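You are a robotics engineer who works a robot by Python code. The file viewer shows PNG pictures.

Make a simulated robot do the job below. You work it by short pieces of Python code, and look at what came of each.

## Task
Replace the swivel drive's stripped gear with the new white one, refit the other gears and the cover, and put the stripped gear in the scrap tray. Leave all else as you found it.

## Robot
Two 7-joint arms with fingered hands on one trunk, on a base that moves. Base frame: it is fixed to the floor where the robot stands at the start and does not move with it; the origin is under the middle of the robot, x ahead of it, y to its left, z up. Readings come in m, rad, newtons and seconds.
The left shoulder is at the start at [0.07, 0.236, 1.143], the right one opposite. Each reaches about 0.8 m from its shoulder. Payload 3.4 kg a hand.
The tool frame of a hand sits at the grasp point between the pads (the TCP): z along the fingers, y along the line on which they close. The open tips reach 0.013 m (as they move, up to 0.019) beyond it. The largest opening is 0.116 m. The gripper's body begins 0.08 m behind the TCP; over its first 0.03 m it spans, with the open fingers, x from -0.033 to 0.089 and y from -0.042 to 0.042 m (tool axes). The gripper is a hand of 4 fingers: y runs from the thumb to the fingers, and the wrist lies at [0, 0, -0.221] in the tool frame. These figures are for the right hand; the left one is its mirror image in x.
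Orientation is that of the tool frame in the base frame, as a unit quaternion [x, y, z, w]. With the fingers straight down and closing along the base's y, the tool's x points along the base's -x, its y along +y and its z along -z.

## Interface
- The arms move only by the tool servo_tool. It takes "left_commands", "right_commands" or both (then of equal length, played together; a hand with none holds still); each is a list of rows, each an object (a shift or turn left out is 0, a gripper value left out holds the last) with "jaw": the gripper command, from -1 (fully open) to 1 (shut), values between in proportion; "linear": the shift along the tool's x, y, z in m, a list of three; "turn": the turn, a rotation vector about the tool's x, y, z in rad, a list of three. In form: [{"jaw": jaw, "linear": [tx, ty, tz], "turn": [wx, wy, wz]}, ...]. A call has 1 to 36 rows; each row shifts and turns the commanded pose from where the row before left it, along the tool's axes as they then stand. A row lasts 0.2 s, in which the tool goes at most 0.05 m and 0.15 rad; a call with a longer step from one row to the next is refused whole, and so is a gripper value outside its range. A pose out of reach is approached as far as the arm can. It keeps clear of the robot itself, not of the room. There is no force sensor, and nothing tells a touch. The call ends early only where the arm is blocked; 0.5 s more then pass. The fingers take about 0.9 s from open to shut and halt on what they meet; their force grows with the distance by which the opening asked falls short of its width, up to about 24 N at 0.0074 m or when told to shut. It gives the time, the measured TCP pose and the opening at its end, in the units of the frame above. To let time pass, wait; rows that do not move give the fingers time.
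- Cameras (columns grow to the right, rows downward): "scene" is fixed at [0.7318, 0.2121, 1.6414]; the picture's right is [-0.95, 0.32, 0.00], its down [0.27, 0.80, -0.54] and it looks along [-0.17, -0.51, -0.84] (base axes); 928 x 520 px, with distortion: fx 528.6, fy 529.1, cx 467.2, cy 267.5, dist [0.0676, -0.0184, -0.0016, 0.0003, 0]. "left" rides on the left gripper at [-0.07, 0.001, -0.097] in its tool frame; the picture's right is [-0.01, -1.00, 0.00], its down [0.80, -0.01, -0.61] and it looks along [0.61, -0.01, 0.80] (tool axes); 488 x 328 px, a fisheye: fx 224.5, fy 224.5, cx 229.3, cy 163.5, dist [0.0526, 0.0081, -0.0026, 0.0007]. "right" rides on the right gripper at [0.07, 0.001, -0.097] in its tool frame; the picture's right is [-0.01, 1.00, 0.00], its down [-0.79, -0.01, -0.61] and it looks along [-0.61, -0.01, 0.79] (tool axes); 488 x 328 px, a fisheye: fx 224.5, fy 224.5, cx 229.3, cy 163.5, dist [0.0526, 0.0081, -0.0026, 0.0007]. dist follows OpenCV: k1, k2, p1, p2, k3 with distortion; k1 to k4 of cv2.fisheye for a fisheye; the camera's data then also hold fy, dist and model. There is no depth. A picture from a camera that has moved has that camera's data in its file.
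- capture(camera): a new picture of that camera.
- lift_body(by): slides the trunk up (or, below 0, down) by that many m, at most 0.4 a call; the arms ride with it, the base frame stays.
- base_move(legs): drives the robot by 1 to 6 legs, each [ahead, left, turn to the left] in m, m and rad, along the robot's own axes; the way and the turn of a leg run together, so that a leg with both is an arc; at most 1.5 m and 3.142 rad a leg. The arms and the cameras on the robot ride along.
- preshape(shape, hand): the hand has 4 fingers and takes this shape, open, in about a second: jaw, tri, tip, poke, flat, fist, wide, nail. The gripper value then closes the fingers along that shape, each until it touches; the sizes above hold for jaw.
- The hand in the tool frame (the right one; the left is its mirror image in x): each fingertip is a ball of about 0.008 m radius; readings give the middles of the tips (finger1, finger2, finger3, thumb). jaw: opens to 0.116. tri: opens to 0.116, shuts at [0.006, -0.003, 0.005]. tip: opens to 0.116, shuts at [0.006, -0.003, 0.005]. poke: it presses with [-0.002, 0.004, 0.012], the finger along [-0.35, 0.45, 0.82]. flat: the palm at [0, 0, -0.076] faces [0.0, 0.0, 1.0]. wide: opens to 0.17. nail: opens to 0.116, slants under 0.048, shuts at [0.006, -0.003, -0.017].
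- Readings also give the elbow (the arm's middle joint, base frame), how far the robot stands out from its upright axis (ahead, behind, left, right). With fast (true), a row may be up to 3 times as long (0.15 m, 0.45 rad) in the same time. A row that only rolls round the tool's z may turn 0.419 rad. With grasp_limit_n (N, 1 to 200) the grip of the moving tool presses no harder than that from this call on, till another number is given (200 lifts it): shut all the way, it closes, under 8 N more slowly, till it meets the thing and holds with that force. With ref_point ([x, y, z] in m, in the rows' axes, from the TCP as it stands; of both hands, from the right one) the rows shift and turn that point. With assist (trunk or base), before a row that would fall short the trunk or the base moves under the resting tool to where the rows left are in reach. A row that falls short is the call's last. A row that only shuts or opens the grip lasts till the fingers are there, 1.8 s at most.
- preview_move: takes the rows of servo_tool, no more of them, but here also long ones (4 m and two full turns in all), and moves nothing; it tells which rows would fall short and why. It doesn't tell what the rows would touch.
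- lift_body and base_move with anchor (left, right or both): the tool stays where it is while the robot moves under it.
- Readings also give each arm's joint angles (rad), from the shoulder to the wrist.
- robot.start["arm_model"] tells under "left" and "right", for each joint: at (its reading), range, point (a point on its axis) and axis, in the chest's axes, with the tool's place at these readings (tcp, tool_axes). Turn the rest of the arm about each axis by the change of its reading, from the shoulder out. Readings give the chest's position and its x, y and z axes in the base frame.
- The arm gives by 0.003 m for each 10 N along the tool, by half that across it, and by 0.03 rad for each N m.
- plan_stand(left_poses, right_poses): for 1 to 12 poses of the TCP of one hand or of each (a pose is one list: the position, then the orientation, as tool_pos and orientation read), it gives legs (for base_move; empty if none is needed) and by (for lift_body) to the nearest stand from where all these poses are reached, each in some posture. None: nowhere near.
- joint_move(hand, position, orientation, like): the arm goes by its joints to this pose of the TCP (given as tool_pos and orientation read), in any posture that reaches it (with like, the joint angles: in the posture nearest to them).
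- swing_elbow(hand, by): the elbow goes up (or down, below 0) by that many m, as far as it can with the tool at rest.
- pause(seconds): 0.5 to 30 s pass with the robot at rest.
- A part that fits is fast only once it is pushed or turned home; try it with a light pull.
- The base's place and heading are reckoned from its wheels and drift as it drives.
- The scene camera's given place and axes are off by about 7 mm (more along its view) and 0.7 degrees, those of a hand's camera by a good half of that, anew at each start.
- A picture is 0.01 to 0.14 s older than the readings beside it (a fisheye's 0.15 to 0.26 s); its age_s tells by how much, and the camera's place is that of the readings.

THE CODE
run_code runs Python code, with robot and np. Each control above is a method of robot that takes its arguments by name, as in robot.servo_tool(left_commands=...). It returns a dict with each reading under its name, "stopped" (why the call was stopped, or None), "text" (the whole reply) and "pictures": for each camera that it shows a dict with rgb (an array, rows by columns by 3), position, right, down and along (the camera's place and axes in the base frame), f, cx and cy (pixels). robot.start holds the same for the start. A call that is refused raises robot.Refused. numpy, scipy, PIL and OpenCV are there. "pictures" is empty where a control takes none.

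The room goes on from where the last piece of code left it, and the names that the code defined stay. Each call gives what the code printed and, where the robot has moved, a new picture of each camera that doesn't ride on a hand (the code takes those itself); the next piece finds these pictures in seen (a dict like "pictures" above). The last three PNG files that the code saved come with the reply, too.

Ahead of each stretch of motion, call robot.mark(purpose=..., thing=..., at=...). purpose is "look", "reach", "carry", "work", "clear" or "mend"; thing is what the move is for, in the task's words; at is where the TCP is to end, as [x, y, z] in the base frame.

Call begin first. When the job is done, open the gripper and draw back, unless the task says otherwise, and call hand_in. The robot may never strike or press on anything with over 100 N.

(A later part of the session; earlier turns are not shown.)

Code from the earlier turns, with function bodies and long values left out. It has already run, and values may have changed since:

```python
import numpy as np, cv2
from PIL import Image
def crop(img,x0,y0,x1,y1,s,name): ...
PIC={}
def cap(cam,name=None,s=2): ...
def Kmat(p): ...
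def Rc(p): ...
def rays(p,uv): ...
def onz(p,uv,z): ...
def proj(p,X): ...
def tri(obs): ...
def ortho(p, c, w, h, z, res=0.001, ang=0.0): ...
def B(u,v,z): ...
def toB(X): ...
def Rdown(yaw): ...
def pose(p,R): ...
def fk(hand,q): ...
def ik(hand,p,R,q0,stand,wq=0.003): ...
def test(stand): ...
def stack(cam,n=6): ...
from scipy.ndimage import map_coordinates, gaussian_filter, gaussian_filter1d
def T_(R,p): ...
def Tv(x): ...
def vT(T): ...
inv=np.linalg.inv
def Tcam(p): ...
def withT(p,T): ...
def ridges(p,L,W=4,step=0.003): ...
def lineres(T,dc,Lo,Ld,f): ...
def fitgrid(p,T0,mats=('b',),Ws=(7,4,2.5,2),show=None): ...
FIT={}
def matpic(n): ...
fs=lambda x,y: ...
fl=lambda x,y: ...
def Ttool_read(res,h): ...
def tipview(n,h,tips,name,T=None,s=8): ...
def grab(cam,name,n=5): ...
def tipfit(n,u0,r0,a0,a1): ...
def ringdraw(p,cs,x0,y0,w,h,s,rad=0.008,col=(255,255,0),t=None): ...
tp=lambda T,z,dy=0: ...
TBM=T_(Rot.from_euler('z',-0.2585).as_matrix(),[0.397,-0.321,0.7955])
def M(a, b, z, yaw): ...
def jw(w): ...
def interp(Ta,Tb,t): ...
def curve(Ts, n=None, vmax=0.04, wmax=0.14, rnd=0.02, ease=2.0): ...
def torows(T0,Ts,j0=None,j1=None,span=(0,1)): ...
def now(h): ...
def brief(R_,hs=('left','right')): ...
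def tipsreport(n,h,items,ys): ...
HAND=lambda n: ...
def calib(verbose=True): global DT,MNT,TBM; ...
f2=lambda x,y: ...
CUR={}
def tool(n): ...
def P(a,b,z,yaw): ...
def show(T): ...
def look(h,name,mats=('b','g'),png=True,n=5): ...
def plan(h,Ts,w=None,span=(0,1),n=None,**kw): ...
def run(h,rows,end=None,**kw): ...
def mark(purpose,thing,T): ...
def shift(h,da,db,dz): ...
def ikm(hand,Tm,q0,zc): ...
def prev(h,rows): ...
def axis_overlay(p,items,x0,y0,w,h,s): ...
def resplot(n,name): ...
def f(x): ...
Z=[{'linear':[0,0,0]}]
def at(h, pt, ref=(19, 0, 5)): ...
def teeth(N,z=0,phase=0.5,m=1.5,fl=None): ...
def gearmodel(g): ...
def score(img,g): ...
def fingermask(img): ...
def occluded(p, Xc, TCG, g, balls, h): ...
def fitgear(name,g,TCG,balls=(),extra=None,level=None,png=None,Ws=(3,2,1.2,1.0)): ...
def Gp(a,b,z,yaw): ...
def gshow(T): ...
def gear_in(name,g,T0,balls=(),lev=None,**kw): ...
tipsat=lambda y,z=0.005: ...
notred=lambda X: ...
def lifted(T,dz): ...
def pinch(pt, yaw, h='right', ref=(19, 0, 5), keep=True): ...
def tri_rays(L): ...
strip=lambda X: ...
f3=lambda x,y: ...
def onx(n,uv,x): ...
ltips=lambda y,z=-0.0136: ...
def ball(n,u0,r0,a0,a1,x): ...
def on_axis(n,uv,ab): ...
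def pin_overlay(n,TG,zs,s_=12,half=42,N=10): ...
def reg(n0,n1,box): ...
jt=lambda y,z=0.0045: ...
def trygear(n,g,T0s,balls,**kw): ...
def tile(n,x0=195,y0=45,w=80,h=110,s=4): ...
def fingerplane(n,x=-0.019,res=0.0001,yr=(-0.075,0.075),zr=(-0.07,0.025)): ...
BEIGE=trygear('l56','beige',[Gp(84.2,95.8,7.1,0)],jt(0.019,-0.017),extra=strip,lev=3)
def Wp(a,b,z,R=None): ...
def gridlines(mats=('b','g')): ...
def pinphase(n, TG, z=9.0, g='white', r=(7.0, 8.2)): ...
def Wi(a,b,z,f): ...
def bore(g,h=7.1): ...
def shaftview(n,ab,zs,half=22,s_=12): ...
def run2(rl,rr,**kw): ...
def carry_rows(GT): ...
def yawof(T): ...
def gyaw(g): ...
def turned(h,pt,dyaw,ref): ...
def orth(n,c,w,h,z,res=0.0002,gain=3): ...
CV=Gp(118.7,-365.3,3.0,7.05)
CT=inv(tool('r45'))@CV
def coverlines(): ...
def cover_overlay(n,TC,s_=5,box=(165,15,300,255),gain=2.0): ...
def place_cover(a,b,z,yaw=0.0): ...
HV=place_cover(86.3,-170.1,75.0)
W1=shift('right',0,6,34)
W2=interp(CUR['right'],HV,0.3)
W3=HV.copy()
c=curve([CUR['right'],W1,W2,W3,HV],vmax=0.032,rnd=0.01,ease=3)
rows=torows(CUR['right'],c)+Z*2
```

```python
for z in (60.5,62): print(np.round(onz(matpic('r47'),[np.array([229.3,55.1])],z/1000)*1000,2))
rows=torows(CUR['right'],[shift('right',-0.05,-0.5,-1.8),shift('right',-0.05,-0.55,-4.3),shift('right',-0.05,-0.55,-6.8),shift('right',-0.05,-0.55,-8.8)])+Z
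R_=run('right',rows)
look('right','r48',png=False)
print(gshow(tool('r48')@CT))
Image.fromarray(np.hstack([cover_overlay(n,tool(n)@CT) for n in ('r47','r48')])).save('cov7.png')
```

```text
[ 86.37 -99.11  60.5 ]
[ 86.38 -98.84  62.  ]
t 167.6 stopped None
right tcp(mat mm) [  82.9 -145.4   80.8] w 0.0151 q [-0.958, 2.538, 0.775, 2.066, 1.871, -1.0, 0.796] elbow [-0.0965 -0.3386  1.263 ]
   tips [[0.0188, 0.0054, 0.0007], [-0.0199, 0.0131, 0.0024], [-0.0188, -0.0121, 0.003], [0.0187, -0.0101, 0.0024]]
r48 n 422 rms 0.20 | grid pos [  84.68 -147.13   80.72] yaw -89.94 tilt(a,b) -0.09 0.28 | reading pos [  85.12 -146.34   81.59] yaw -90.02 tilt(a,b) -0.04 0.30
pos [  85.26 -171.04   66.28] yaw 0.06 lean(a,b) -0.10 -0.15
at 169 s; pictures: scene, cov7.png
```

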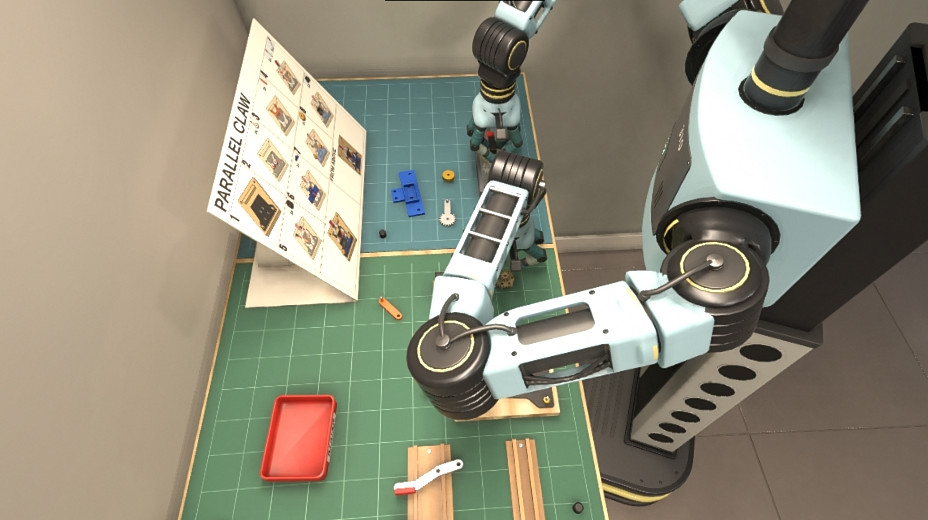

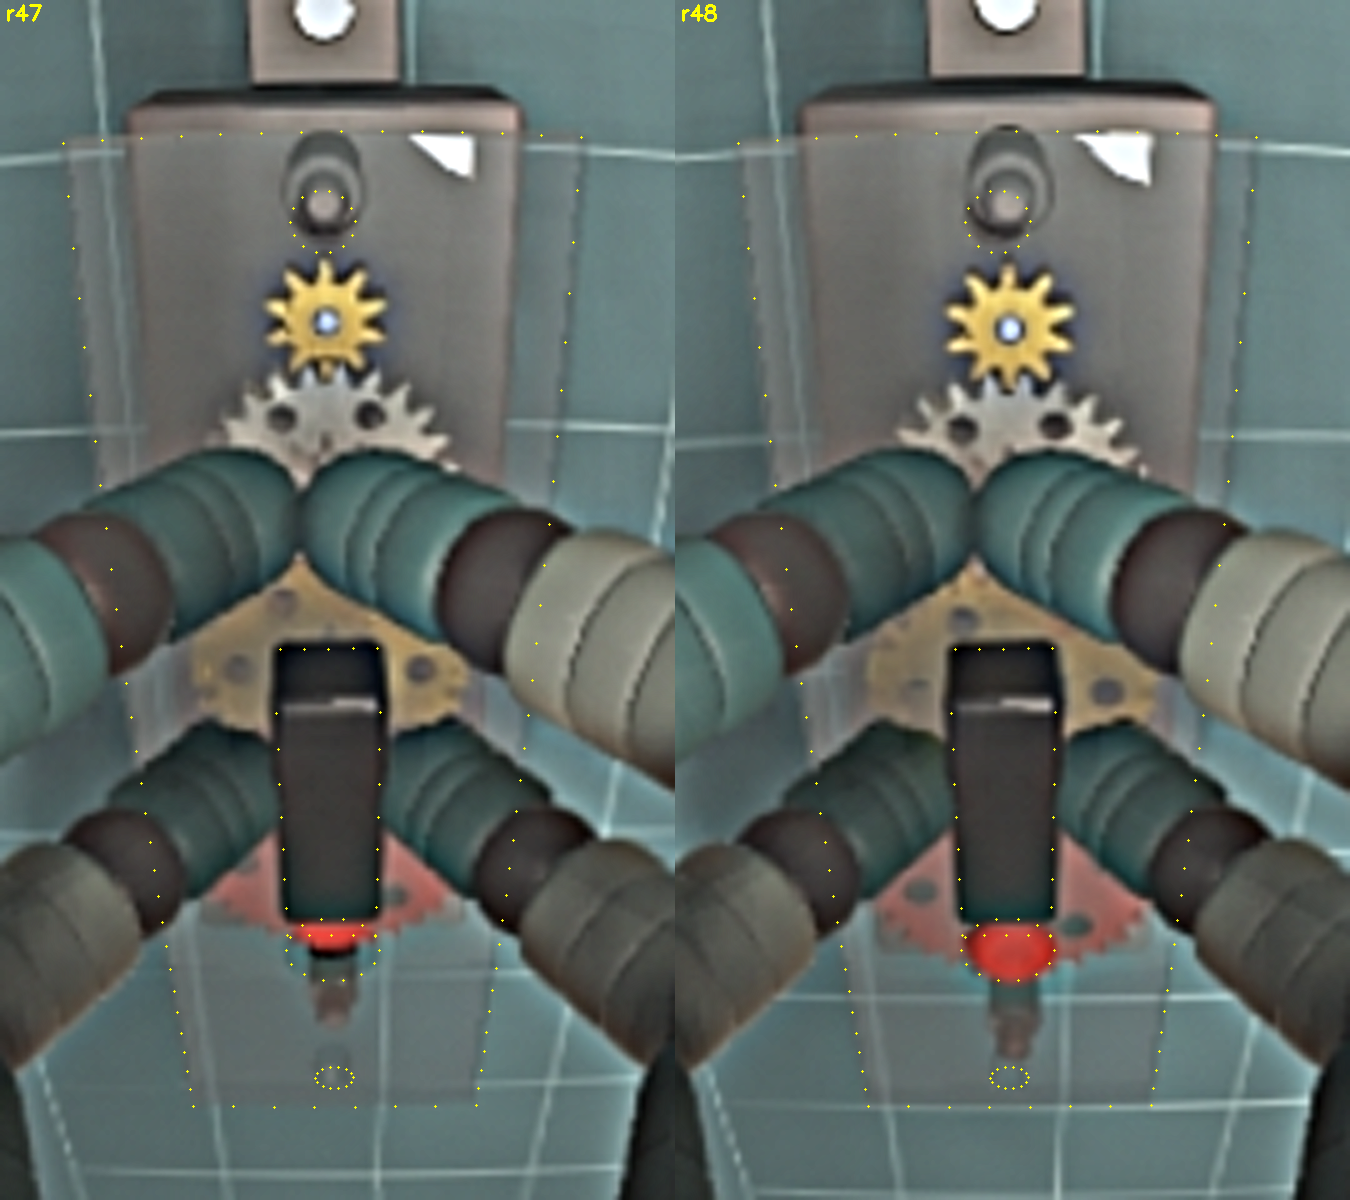

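```python
rows=torows(CUR['right'],[shift('right',0.95,0.8,-0.7),shift('right',1.0,0.85,-1.8)])+Z*2
R_=run('right',rows)
look('right','r49',png=False)
print(gshow(tool('r49')@CT))
Image.fromarray(np.hstack([cover_overlay(n,tool(n)@CT) for n in ('r48','r49')])).save('cov8.png')
```

```text
t 171.7 stopped None
right tcp(mat mm) [  85.8 -144.8   79. ] w 0.0151 q [-0.965, 2.546, 0.775, 2.061, 1.869, -0.995, 0.801] elbow [-0.0965 -0.3342  1.2614]
   tips [[0.0188, 0.0054, 0.0007], [-0.0199, 0.0131, 0.0024], [-0.0188, -0.0121, 0.003], [0.0187, -0.0101, 0.0024]]
r49 n 422 rms 0.20 | grid pos [  85.84 -145.98   78.82] yaw -89.93 tilt(a,b) -0.08 0.28 | reading pos [  86.77 -143.88   79.09] yaw -90.03 tilt(a,b) -0.05 0.21
pos [  86.42 -169.89   64.38] yaw 0.07 lean(a,b) -0.11 -0.14
at 173 s; pictures: scene, cov8.png
```

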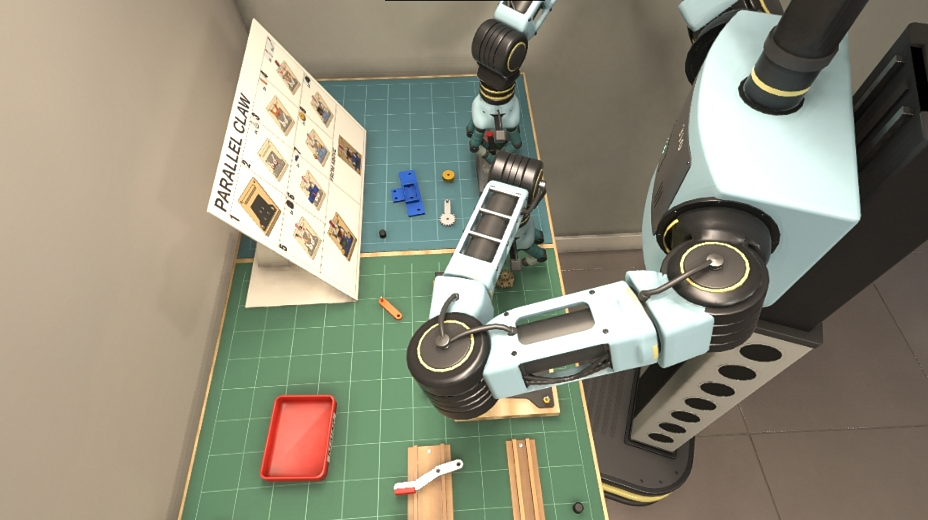

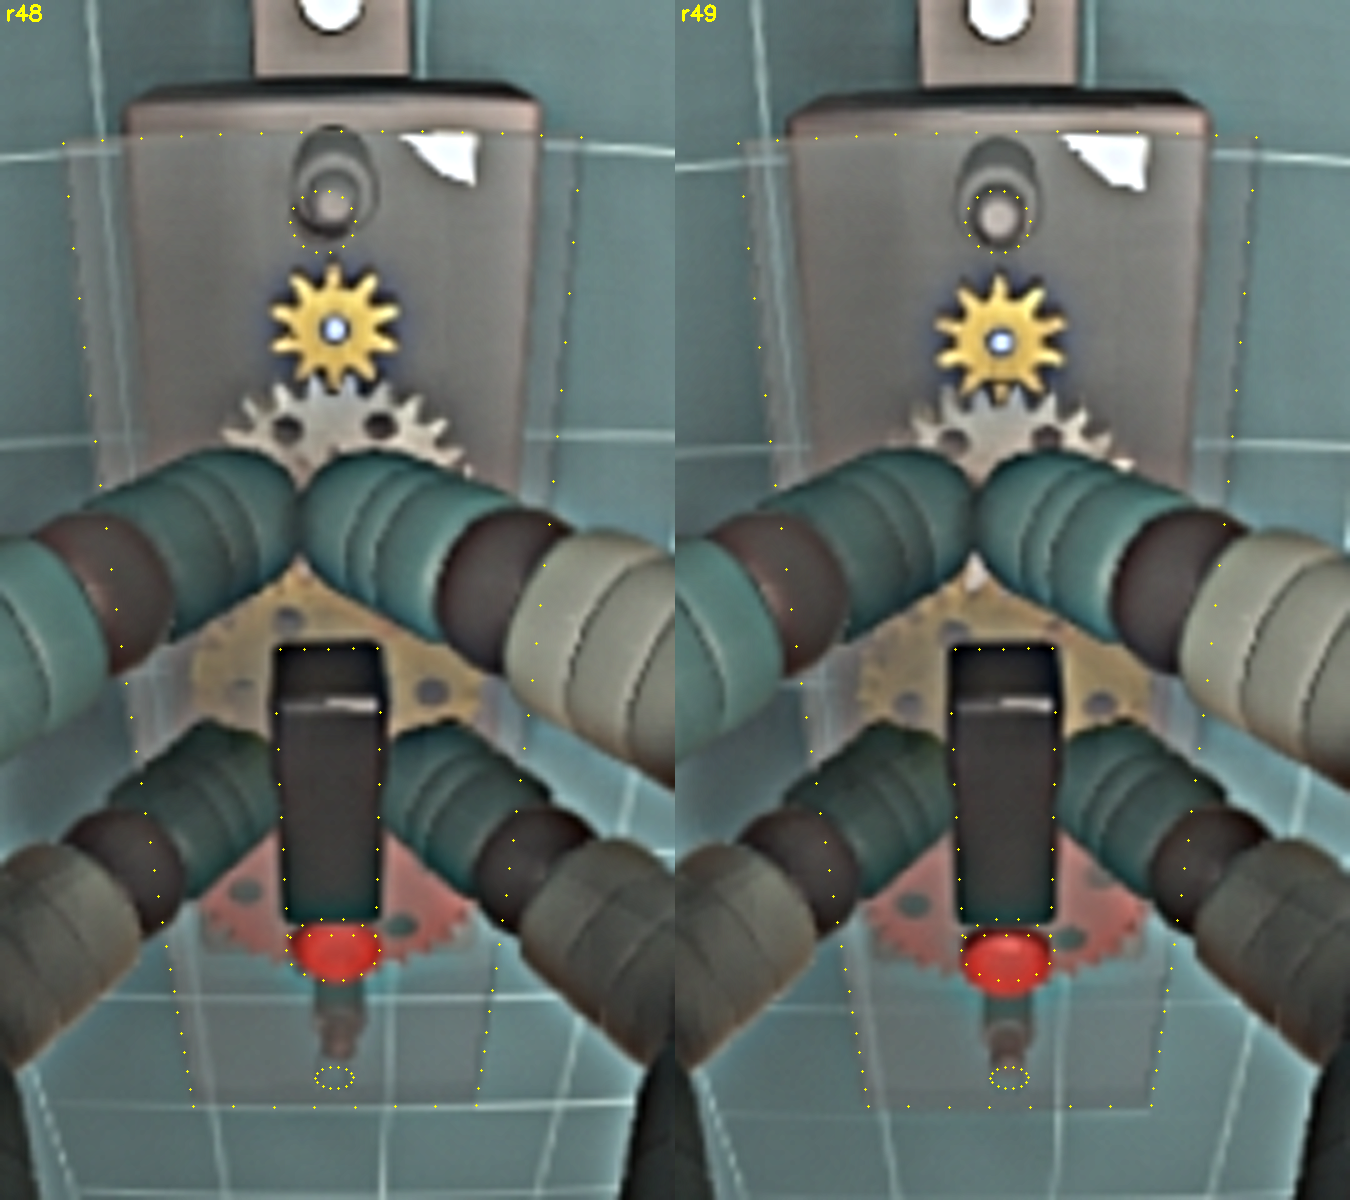

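```python
rows=torows(CUR['right'],[shift('right',0,-0.05,-z) for z in (1.5,3.4,5.4,7.1)])+Z
R_=run('right',rows)
look('right','r50',png=False)
print(gshow(tool('r50')@CT))
Image.fromarray(np.hstack([cover_overlay('r50',tool('r50')@CT),cover_overlay('r50',Gp(86.35,-170.1,57.5,0)),cover_overlay('r4',Gp(86.35,-170.1,57.5,0))])).save('cov9.png')
```

```text
t 176.0 stopped None
right tcp(mat mm) [  84.7 -144.4   73.3] w 0.0151 q [-0.979, 2.555, 0.768, 2.058, 1.855, -0.981, 0.808] elbow [-0.0929 -0.3378  1.2598]
   tips [[0.0188, 0.0054, 0.0007], [-0.0199, 0.0131, 0.0024], [-0.0188, -0.0121, 0.003], [0.0187, -0.0101, 0.0024]]
r50 n 408 rms 0.19 | grid pos [  85.76 -145.77   72.19] yaw -89.96 tilt(a,b) -0.04 0.21 | reading pos [  85.83 -143.79   72.93] yaw -90.12 tilt(a,b) -0.16 0.18
pos [  86.34 -169.7    57.78] yaw 0.04 lean(a,b) -0.15 -0.07
at 177 s; pictures: scene
```

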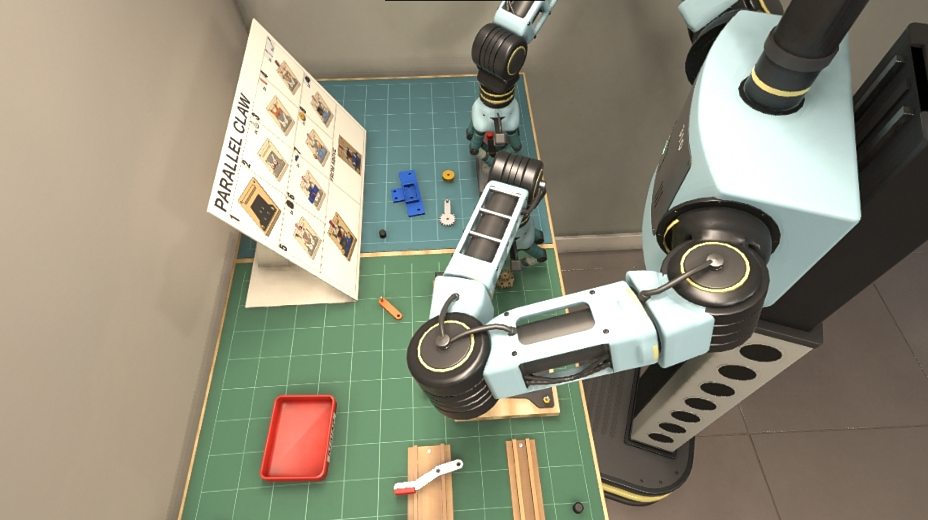

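View /workdir/runs/start0/cov9.png

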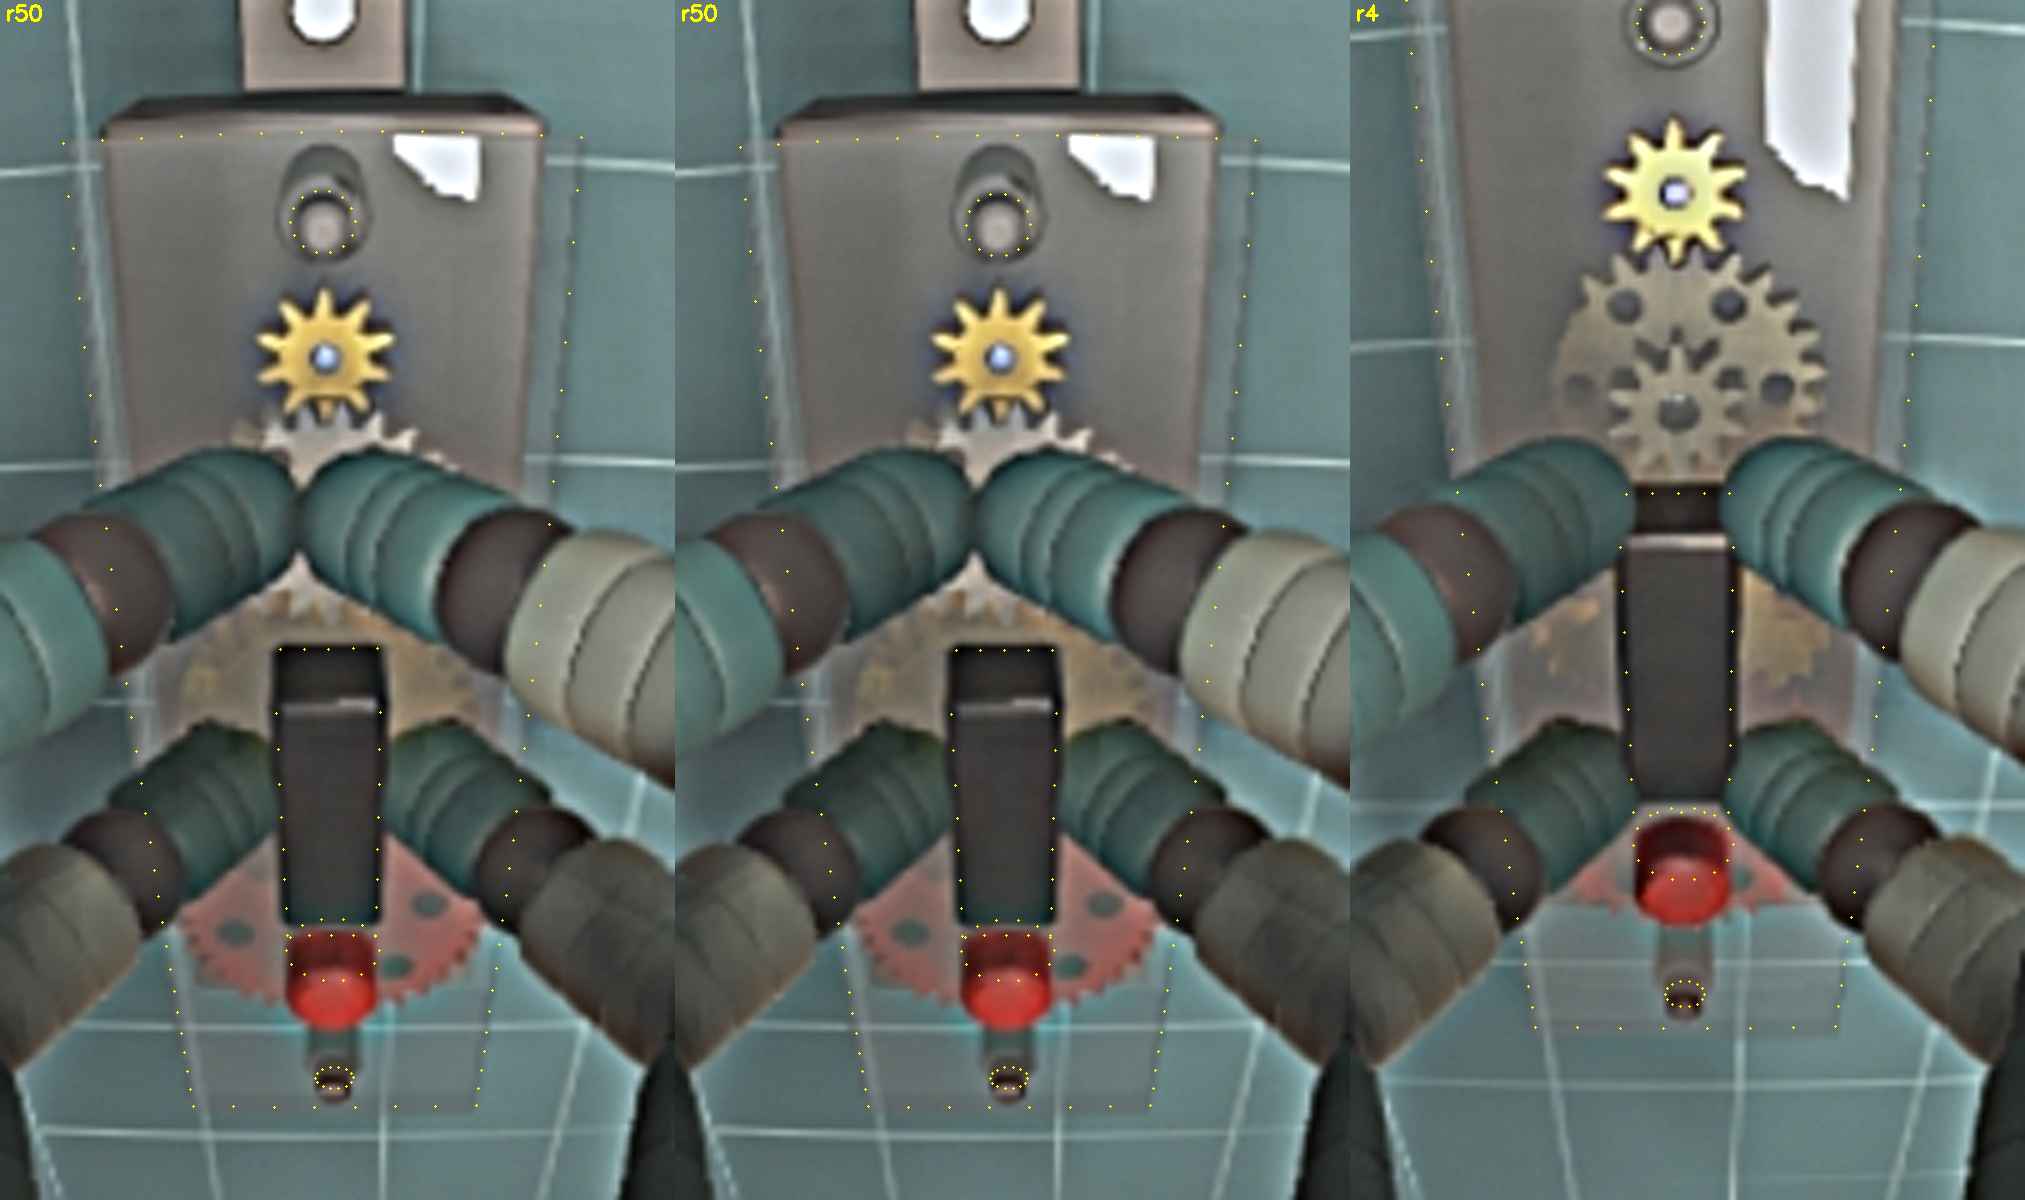

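```python
mark('work','cover',shift('right',0,0,-0.3))
rows=torows(CUR['right'],[shift('right',0,0,-1.3),shift('right',0,0,-2.6)])+Z
R_=run('right',rows)
look('right','r51',png=False,n=3)
print(gshow(tool('r51')@CT))
Image.fromarray(np.hstack([cover_overlay(n,Gp(86.35,-170.1,57.5,0)) for n in ('r50','r51')])).save('cov10.png')
```

```text
t 178.1 stopped None
right tcp(mat mm) [  84.7 -144.7   73.1] w 0.0154 q [-0.979, 2.555, 0.766, 2.056, 1.852, -0.979, 0.81] elbow [-0.0929 -0.3378  1.2598]
   tips [[0.0188, 0.0054, 0.0007], [-0.0199, 0.0131, 0.0024], [-0.0188, -0.0121, 0.003], [0.0187, -0.0101, 0.0024]]
r51 n 408 rms 0.20 | grid pos [  86.01 -146.16   71.88] yaw -89.97 tilt(a,b) 0.13 -0.02 | reading pos [  85.78 -143.84   72.12] yaw -90.05 tilt(a,b) 0.02 -0.15
pos [  86.62 -170.14   57.57] yaw 0.03 lean(a,b) -0.32 0.16
at 179 s; pictures: scene, cov10.png
```

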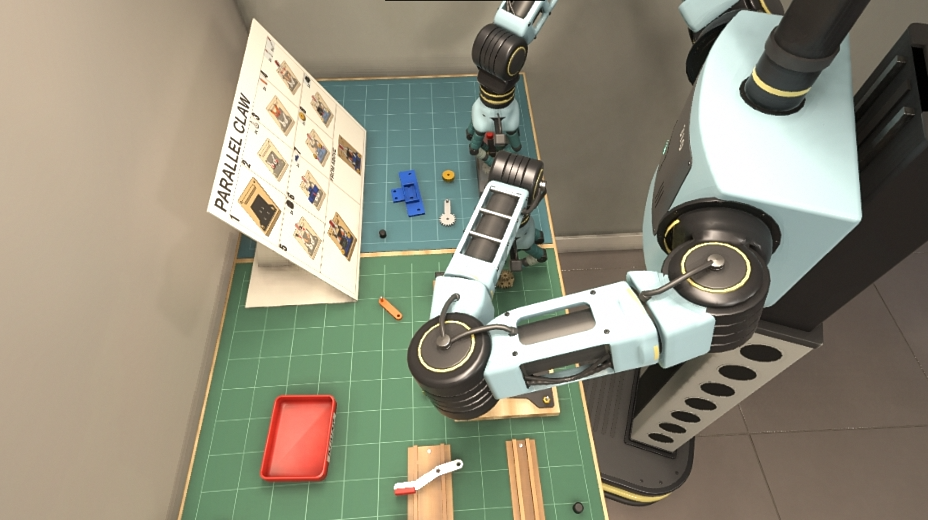

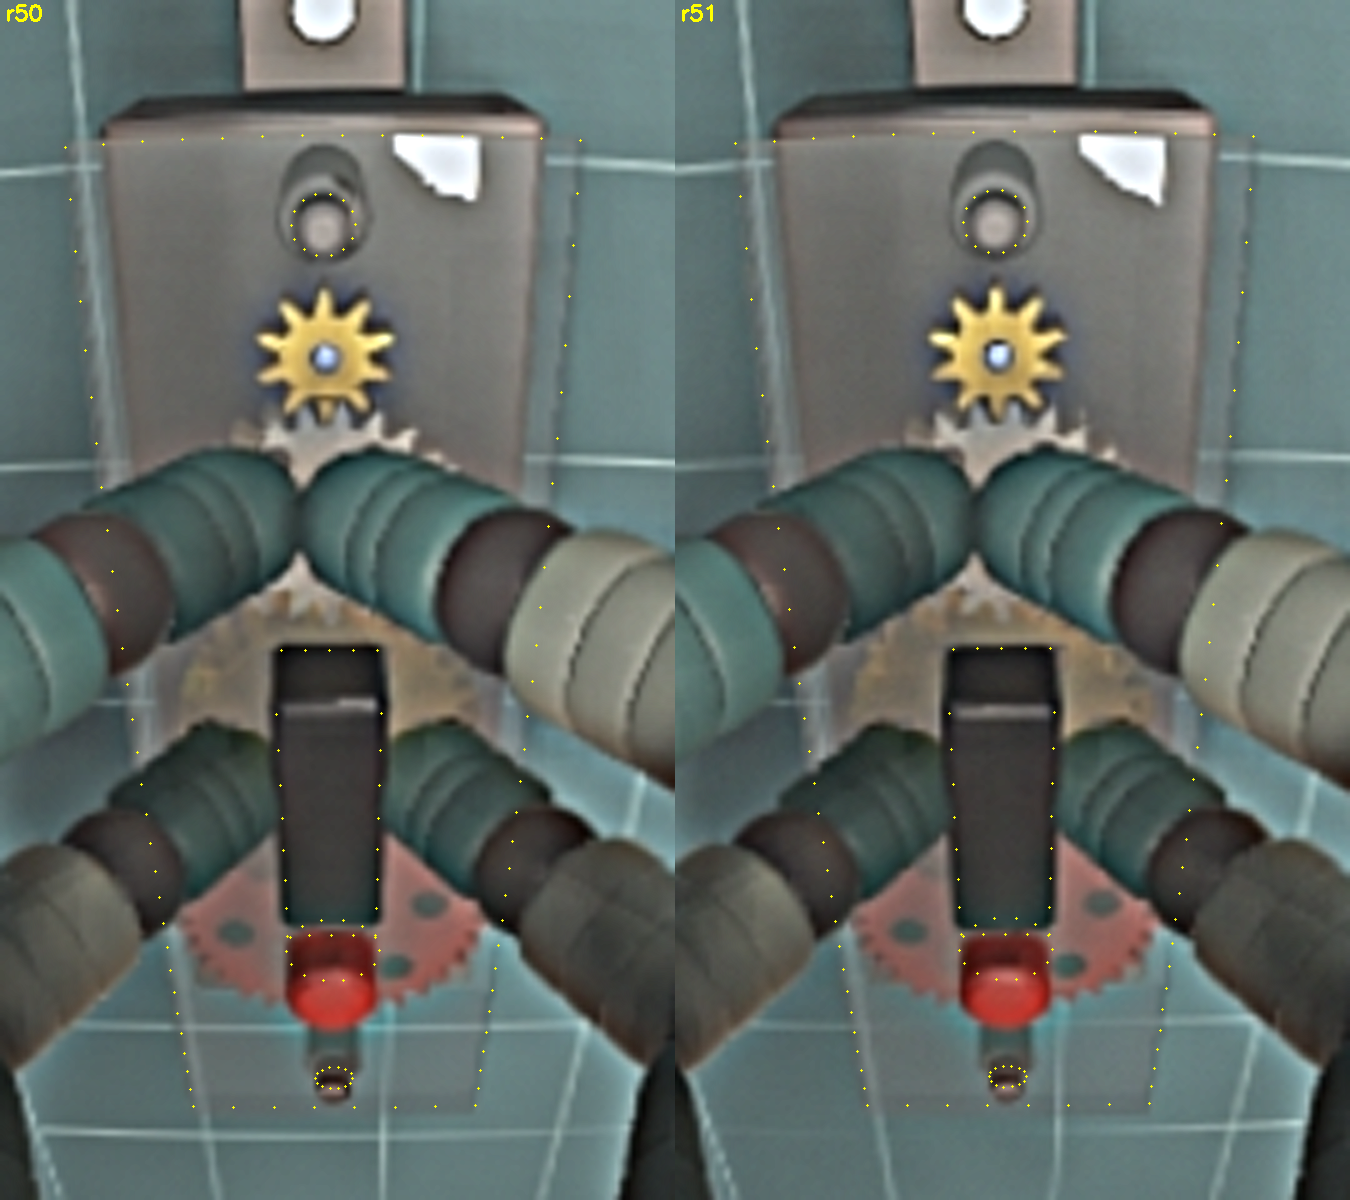

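```python
def edge_b(n,a,z,b0,b1,sign,ch=None,wa=3.5,Tref=np.eye(4)):
    # place (mm along b, on the plane z) of the strongest brightness step between b0 and b1
    p=matpic(n); S=p['rgb'].astype(float); S=S.mean(2) if ch is None else ch(S); S=S**2.2 if ch is None else S
    bs=np.arange(b0,b1,-0.05); pr=0
    for da in np.linspace(-wa,wa,9):
        X=np.c_[np.full(len(bs),a+da),bs,np.full(len(bs),z)]/1000; X=X@Tref[:3,:3].T+Tref[:3,3]; uv=proj(p,X); pr=pr+map_coordinates(S,[uv[:,1],uv[:,0]],order=3)
    gr=sign*np.gradient(gaussian_filter1d(pr,5)); j=np.argmax(gr[6:-6])+6; return round(float(bs[j]),2)
redc=lambda S:S[...,0]-S[...,1]
for n in ('r2','r3','r4','r50','r51'):
    cam=FIT[n][0][:3,3]*1000
    print(n,np.round(cam,1),'handle base left',edge_b(n,86.3,57.5,-146,-155,-1),'top highlight in/out',edge_b(n,86.3,71,-148,-156,1),edge_b(n,86.3,71,-148,-157,-1),
          'top right',edge_b(n,86.3,71,-184,-193,1),'hub far',edge_b(n,86.3,67,-209,-218,-1,redc,1.5),'pin far',edge_b(n,86.3,60.5,-240,-248,1,None,1.0),
          'left pin in/out',edge_b(n,86.3,60.5,-95,-99,1,None,0.6),edge_b(n,86.3,60.5,-99,-103,-1,None,0.6))
for n,Tm in (('r44',Gp(117.7,-365.3,3.0,7.05)),('r45',Gp(118.7,-365.3,3.0,7.05))):
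    Tr=Tm@inv(Gp(86.3,-170.1,57.5,0))
    print(n,'handle base left',edge_b(n,86.3,57.5,-146,-155,-1,Tref=Tr),'hl',edge_b(n,86.3,71,-148,-156,1,Tref=Tr),edge_b(n,86.3,71,-148,-157,-1,Tref=Tr),'top right',edge_b(n,86.3,71,-184,-193,1,Tref=Tr))
Image.fromarray(np.vstack([orth(n,(86.3,-222),70,22,57.5,res=0.00005,gain=2) for n in ('r3','r4','r51')])).save('cov11.png')
```

```text
r2 [ 88.2 -99.  221.3] handle base left -149.45 top highlight in/out -149.65 -151.15 top right -186.75 hub far -213.6 pin far -244.45 left pin in/out -97.45 -100.65
r3 [ 87.7 -96.1 178.7] handle base left -149.85 top highlight in/out -150.25 -151.45 top right -187.3 hub far -214.0 pin far -245.1 left pin in/out -97.5 -100.65
r4 [ 88.1 -95.3 177.3] handle base left -149.8 top highlight in/out -150.0 -151.3 top right -187.6 hub far -214.0 pin far -244.3 left pin in/out -97.5 -100.7
r50 [ 87.3 -75.5 175.6] handle base left -150.3 top highlight in/out -149.5 -151.0 top right -186.55 hub far -214.6 pin far -244.8 left pin in/out -96.4 -101.05
r51 [ 87.2 -75.4 175.1] handle base left -150.7 top highlight in/out -150.45 -151.95 top right -187.75 hub far -214.45 pin far -245.25 left pin in/out -96.4 -100.95
r44 handle base left -150.1 hl -149.7 -151.05 top right -186.75
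r45 handle base left -149.85 hl -149.75 -151.1 top right -186.65
at 179 s; pictures: cov11.png
```

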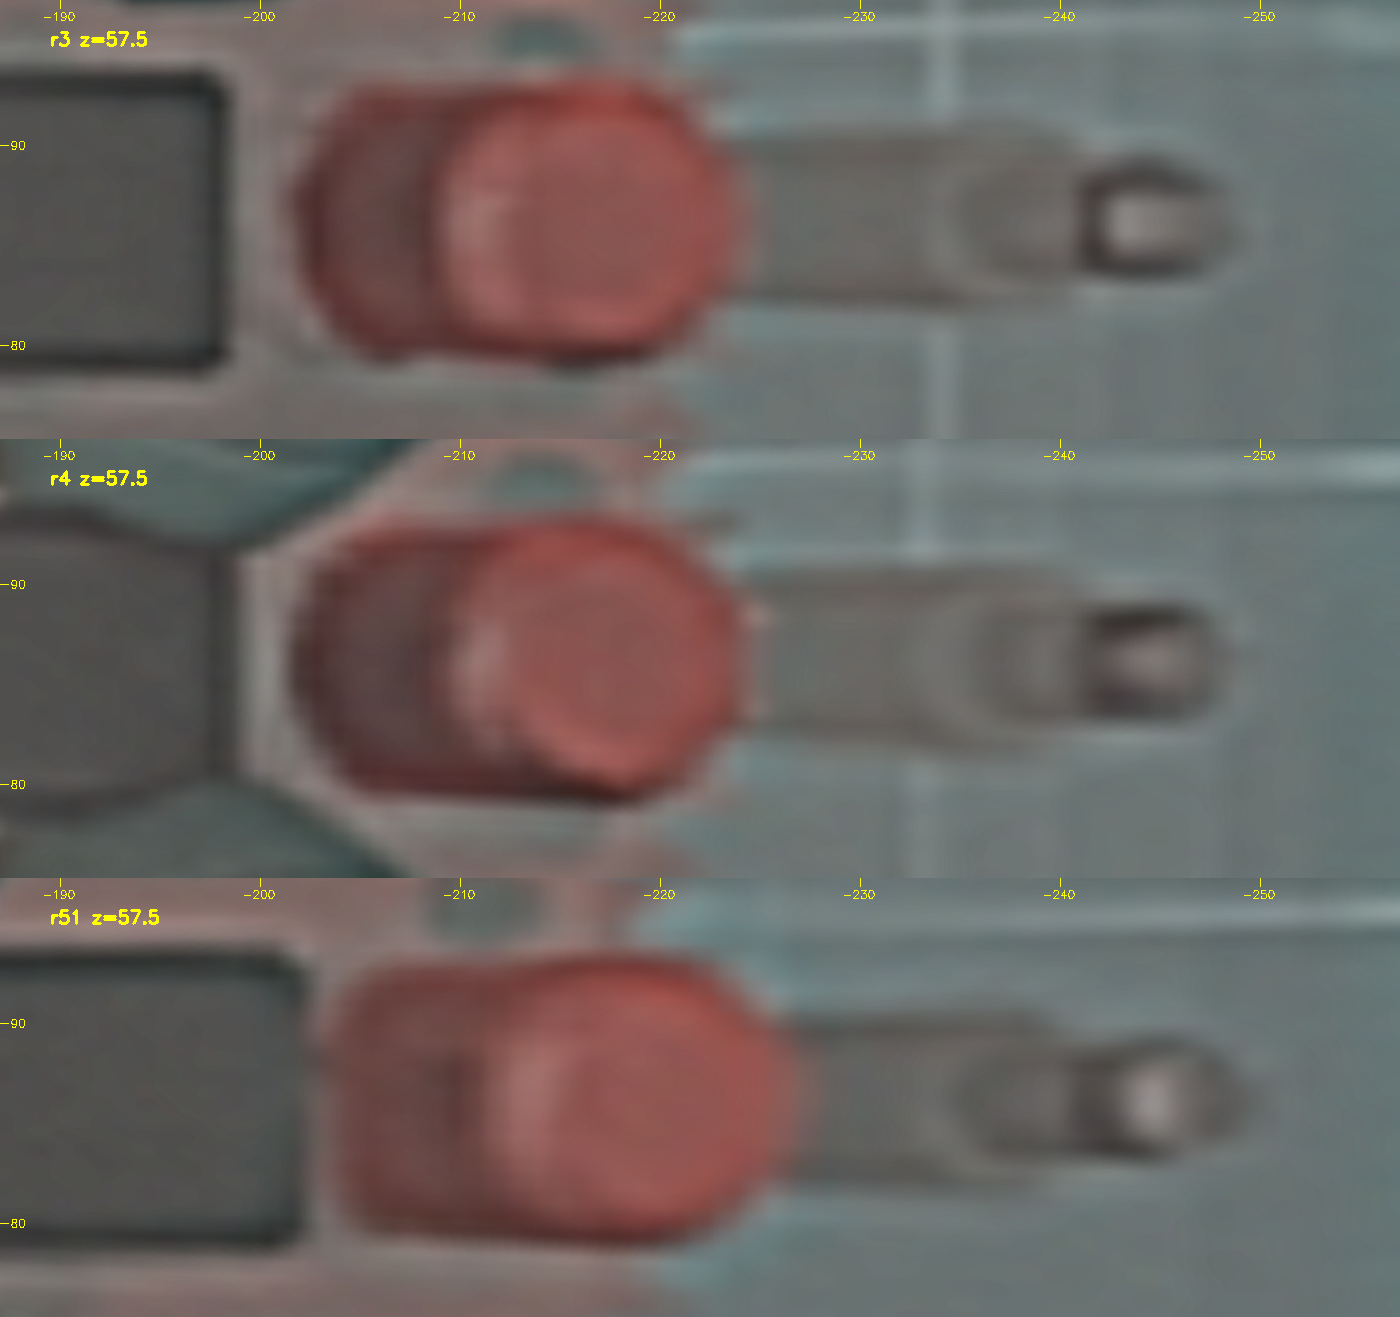

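```python
look('left','l70',png=False,n=3)
BEIGE=gear_in('l70','beige',BEIGE,jt(0.0185,-0.0173),lev=0.5,extra=strip)
GL=pinch((BEIGE[0,3]*1000,BEIGE[1,3]*1000,7.0+9.3+2.3),90+gyaw(BEIGE),'left',ref=(-19,-0.1,-17.4)); print(show(GL))
# right: unload and open, then rise to where the first picture of the drive was taken
CUR['right'][2,3]-=0.0024
rel=[{'linear':[0,0,-0.0022],'jaw':jw(0.03)}]+Z
mark('clear','cover',tool('r2'))
R_=run('right',rel)
T2=CUR['right'].copy(); T2[:3,3]=tool('r2')[:3,3]; print(show(tool('r2')))
rr=plan('right',[shift('right',0,0,24),T2],w=0.116,span=(0.2,1),n=6,rnd=0.01,ease=2.5)+Z*2
rl=plan('left',[GL],n=6,ease=3)+Z*2
if prev('right',rr)&prev('left',rl):
    mark('reach','stripped gear',lifted(GL,-2.3))
    R_=run2(rl,rr)
    look('right','r52',png=False,n=4)
    look('left','l71',n=3)
    g=gear_in('l71','beige',BEIGE,jt(0.0185,-0.0173),lev=0.5,extra=strip); print(np.round((inv(tool('l71'))@g)[:3,3]*1000,2))
    Image.fromarray(np.vstack([orth(n,(86,-170),180,66,57.5,res=0.00013,gain=1.6) for n in ('r2','r52')])).save('cov12.png')
```

```text
l70 n 286 rms 0.19 | grid pos [83.14 77.84 30.44] yaw 90.05 tilt(a,b) 0.22 0.03 | reading pos [81.78 78.57 30.33] yaw 90.05 tilt(a,b) 0.25 0.02
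l70 beige pos [82.5  95.86  7.41] yaw -0.16 lean(a,b) 0.31 -0.39 (194, 0.18, array([0.28, 0.05]))
pos [82.41 76.87  1.19] yaw 89.84 tilt(a,b) 0.22 0.03
t 182.5 stopped None
right tcp(mat mm) [  85.7 -143.1   74.6] w 0.0304 q [-0.977, 2.555, 0.77, 2.056, 1.857, -0.983, 0.806] elbow [-0.0946 -0.3351  1.2596]
   tips [[0.0193, 0.0229, 0.0037], [-0.0192, 0.0233, 0.0038], [-0.0189, -0.0227, 0.0051], [0.0187, -0.0232, 0.0049]]
pos [  87.08 -170.    118.31] yaw -90.06 tilt(a,b) 0.25 -0.15
preview: every row is in reach
preview: every row is in reach
t 184.7 stopped None
left tcp(mat mm) [81.9 78.5  1.2] w 0.0206 q [1.244, 0.586, -1.681, 2.155, -1.963, 1.491, 1.979] elbow [0.1919 0.3401 1.0625]
   tips [[-0.0186, 0.0179, -0.0165], [0.0195, 0.0187, -0.0176], [0.0184, -0.0189, -0.0172], [-0.0188, -0.0189, -0.0172]]
right tcp(mat mm) [  87.2 -167.6  118.4] w 0.1162 q [-0.874, 2.457, 0.789, 2.051, 1.944, -1.1, 0.689] elbow [-0.124  -0.3484  1.2742]
   tips [[0.0196, 0.0659, 0.0053], [-0.0185, 0.0663, 0.0048], [-0.0188, -0.0657, 0.0055], [0.0187, -0.0655, 0.005]]
r52 n 497 rms 0.21 | grid pos [  87.23 -169.71  118.09] yaw -89.95 tilt(a,b) -0.04 0.26 | reading pos [  88.02 -168.23  118.21] yaw -90.08 tilt(a,b) -0.06 0.21
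l71 n 235 rms 0.20 | grid pos [83.12 77.13  1.33] yaw 90.03 tilt(a,b) 0.22 0.07 | reading pos [82.36 77.16  0.79] yaw 89.99 tilt(a,b) 0.27 0.14
l71 beige pos [82.5  95.8   7.18] yaw -0.34 lean(a,b) 0.59 -0.46 (116, 0.21, array([ 0.2 , -0.06]))
[-18.68   0.58  -5.83]
at 185 s; pictures: scene, l71.png, cov12.png
```

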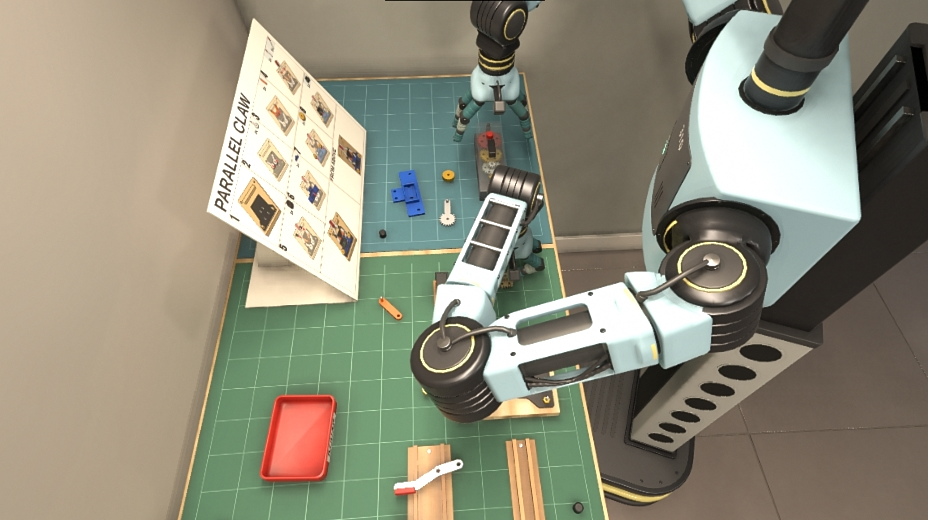

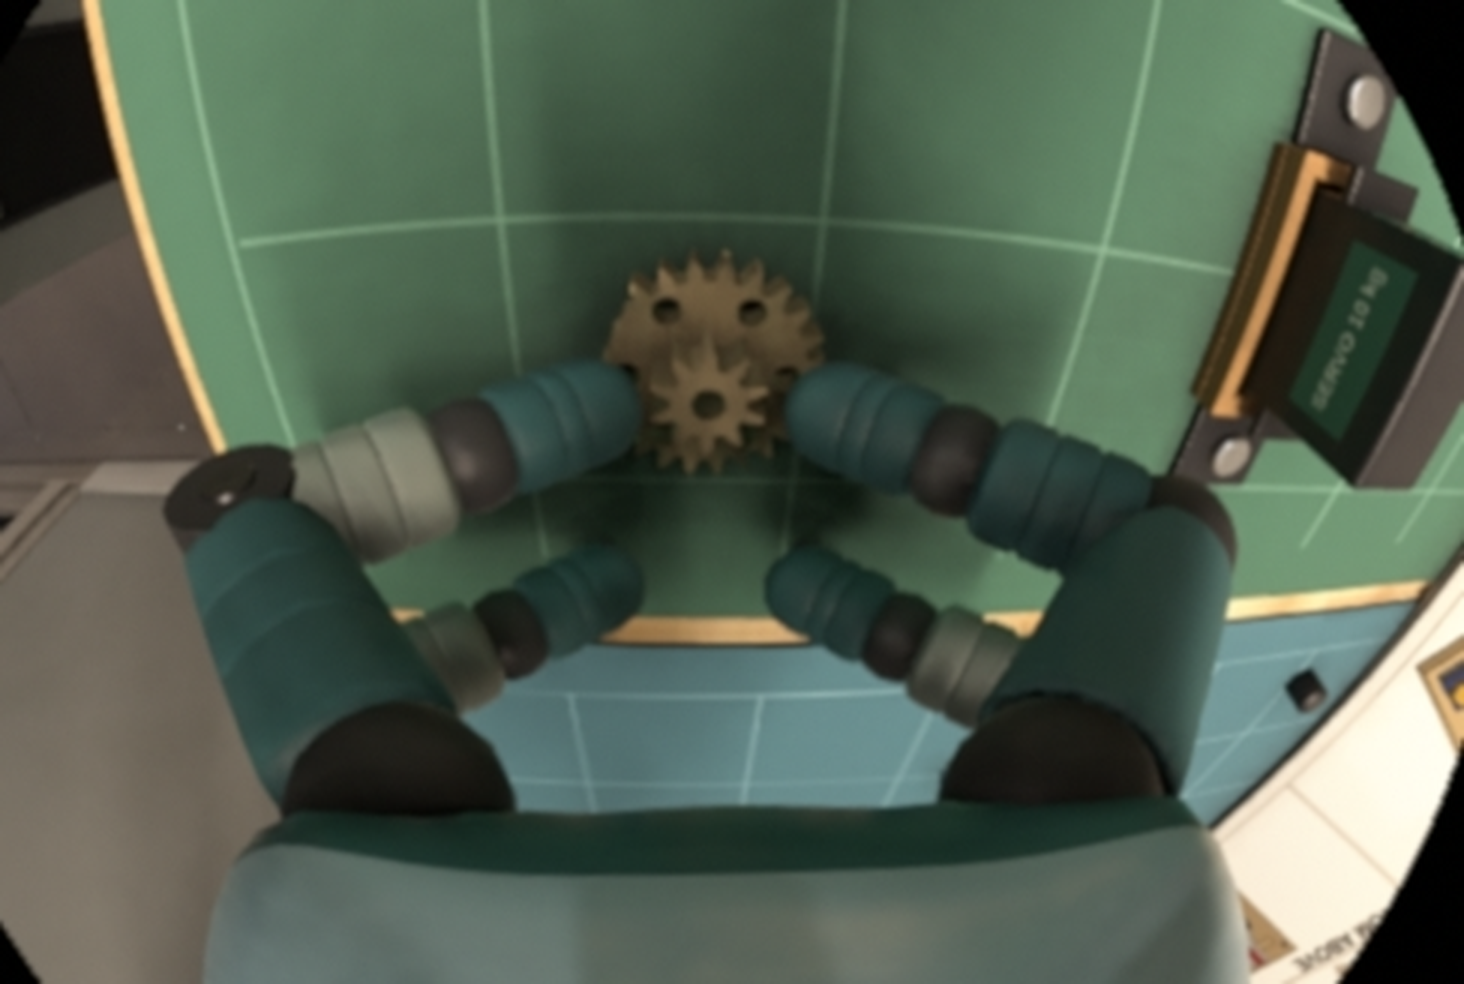

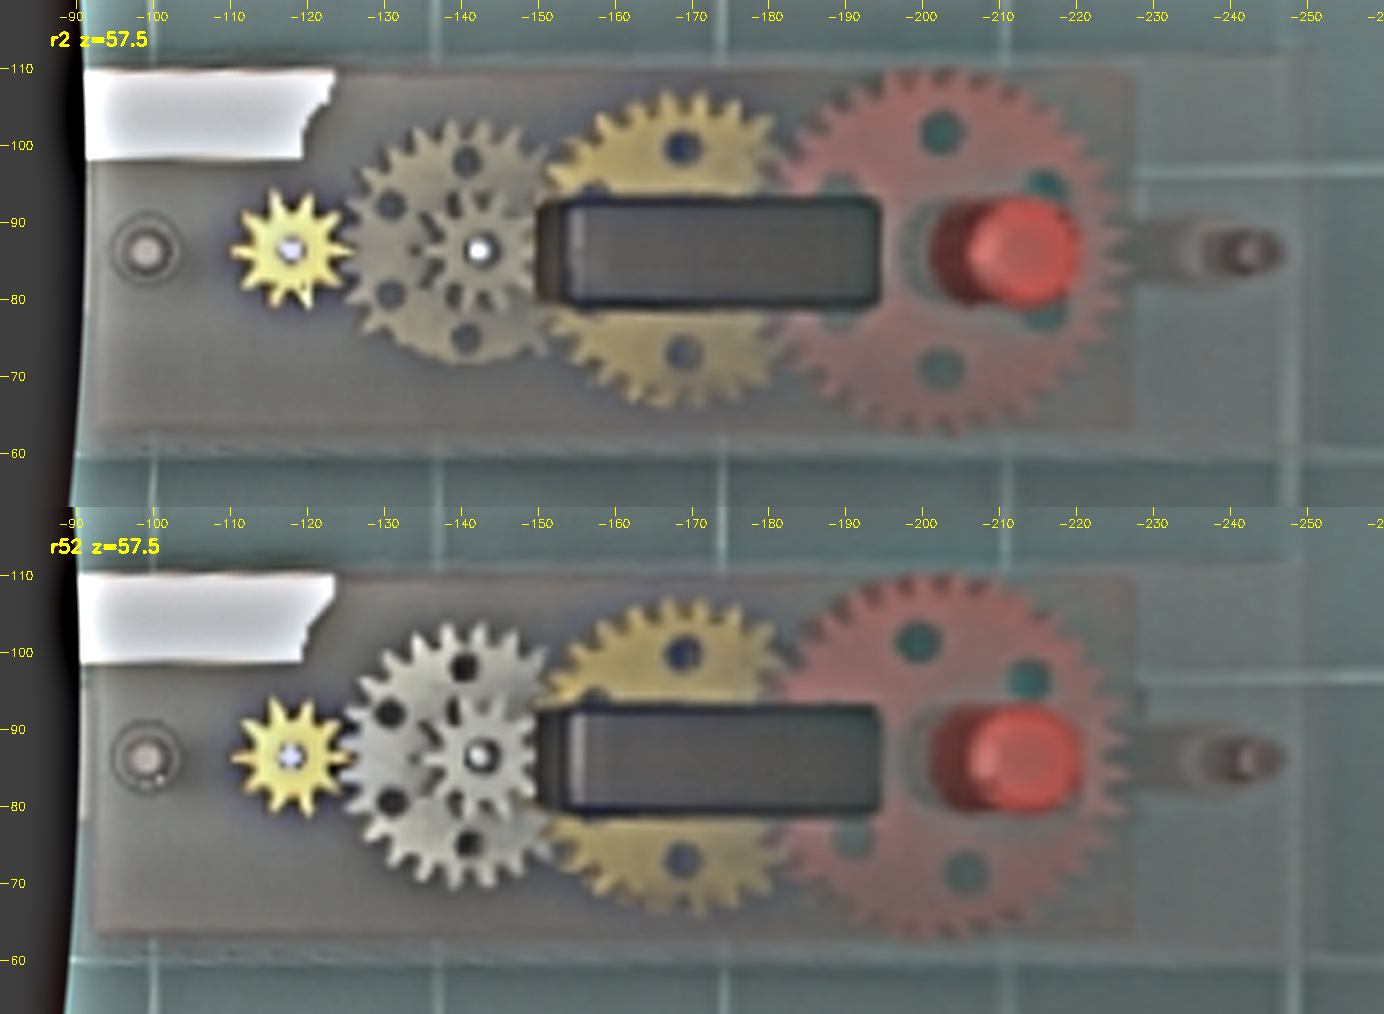

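```python
for n in ('r2','r52'):
    print(n,'handle base left',edge_b(n,86.3,57.5,-146,-155,-1),'top right',edge_b(n,86.3,71,-184,-193,1),'hub far',edge_b(n,86.3,67,-209,-218,-1,redc,1.5))
s=grab('scene','s50',4); Ts0=inv(TBM)@Tcam(s)
Tsc,info=fitgrid(s,Ts0,('b','g'),Ws=(8,5,3,2,2)); FIT['s50']=(Tsc,info); print(info['n'],info['rms'],np.round(Tsc[:3,3],4))
Image.fromarray(np.hstack([orth('s50',(433,366),180,150,z,res=0.0003,gain=1.0) for z in (0,25)])).save('tray1.png')
ims=[cv2.resize(PIC[n]['rgb'][190:310,368:488],None,fx=5,fy=5,interpolation=cv2.INTER_CUBIC) for n in ('l57','l58')]+[cv2.resize(s['rgb'][378:498,240:360],None,fx=5,fy=5,interpolation=cv2.INTER_CUBIC)]
Image.fromarray(np.hstack(ims)).save('tray2.png')
```

```text
r2 handle base left -149.45 top right -186.75 hub far -213.6
r52 handle base left -149.4 top right -186.95 hub far -213.65
870 0.23898703828906034 [0.1875 0.5866 0.8216]
at 185 s; pictures: tray1.png, tray2.png
```

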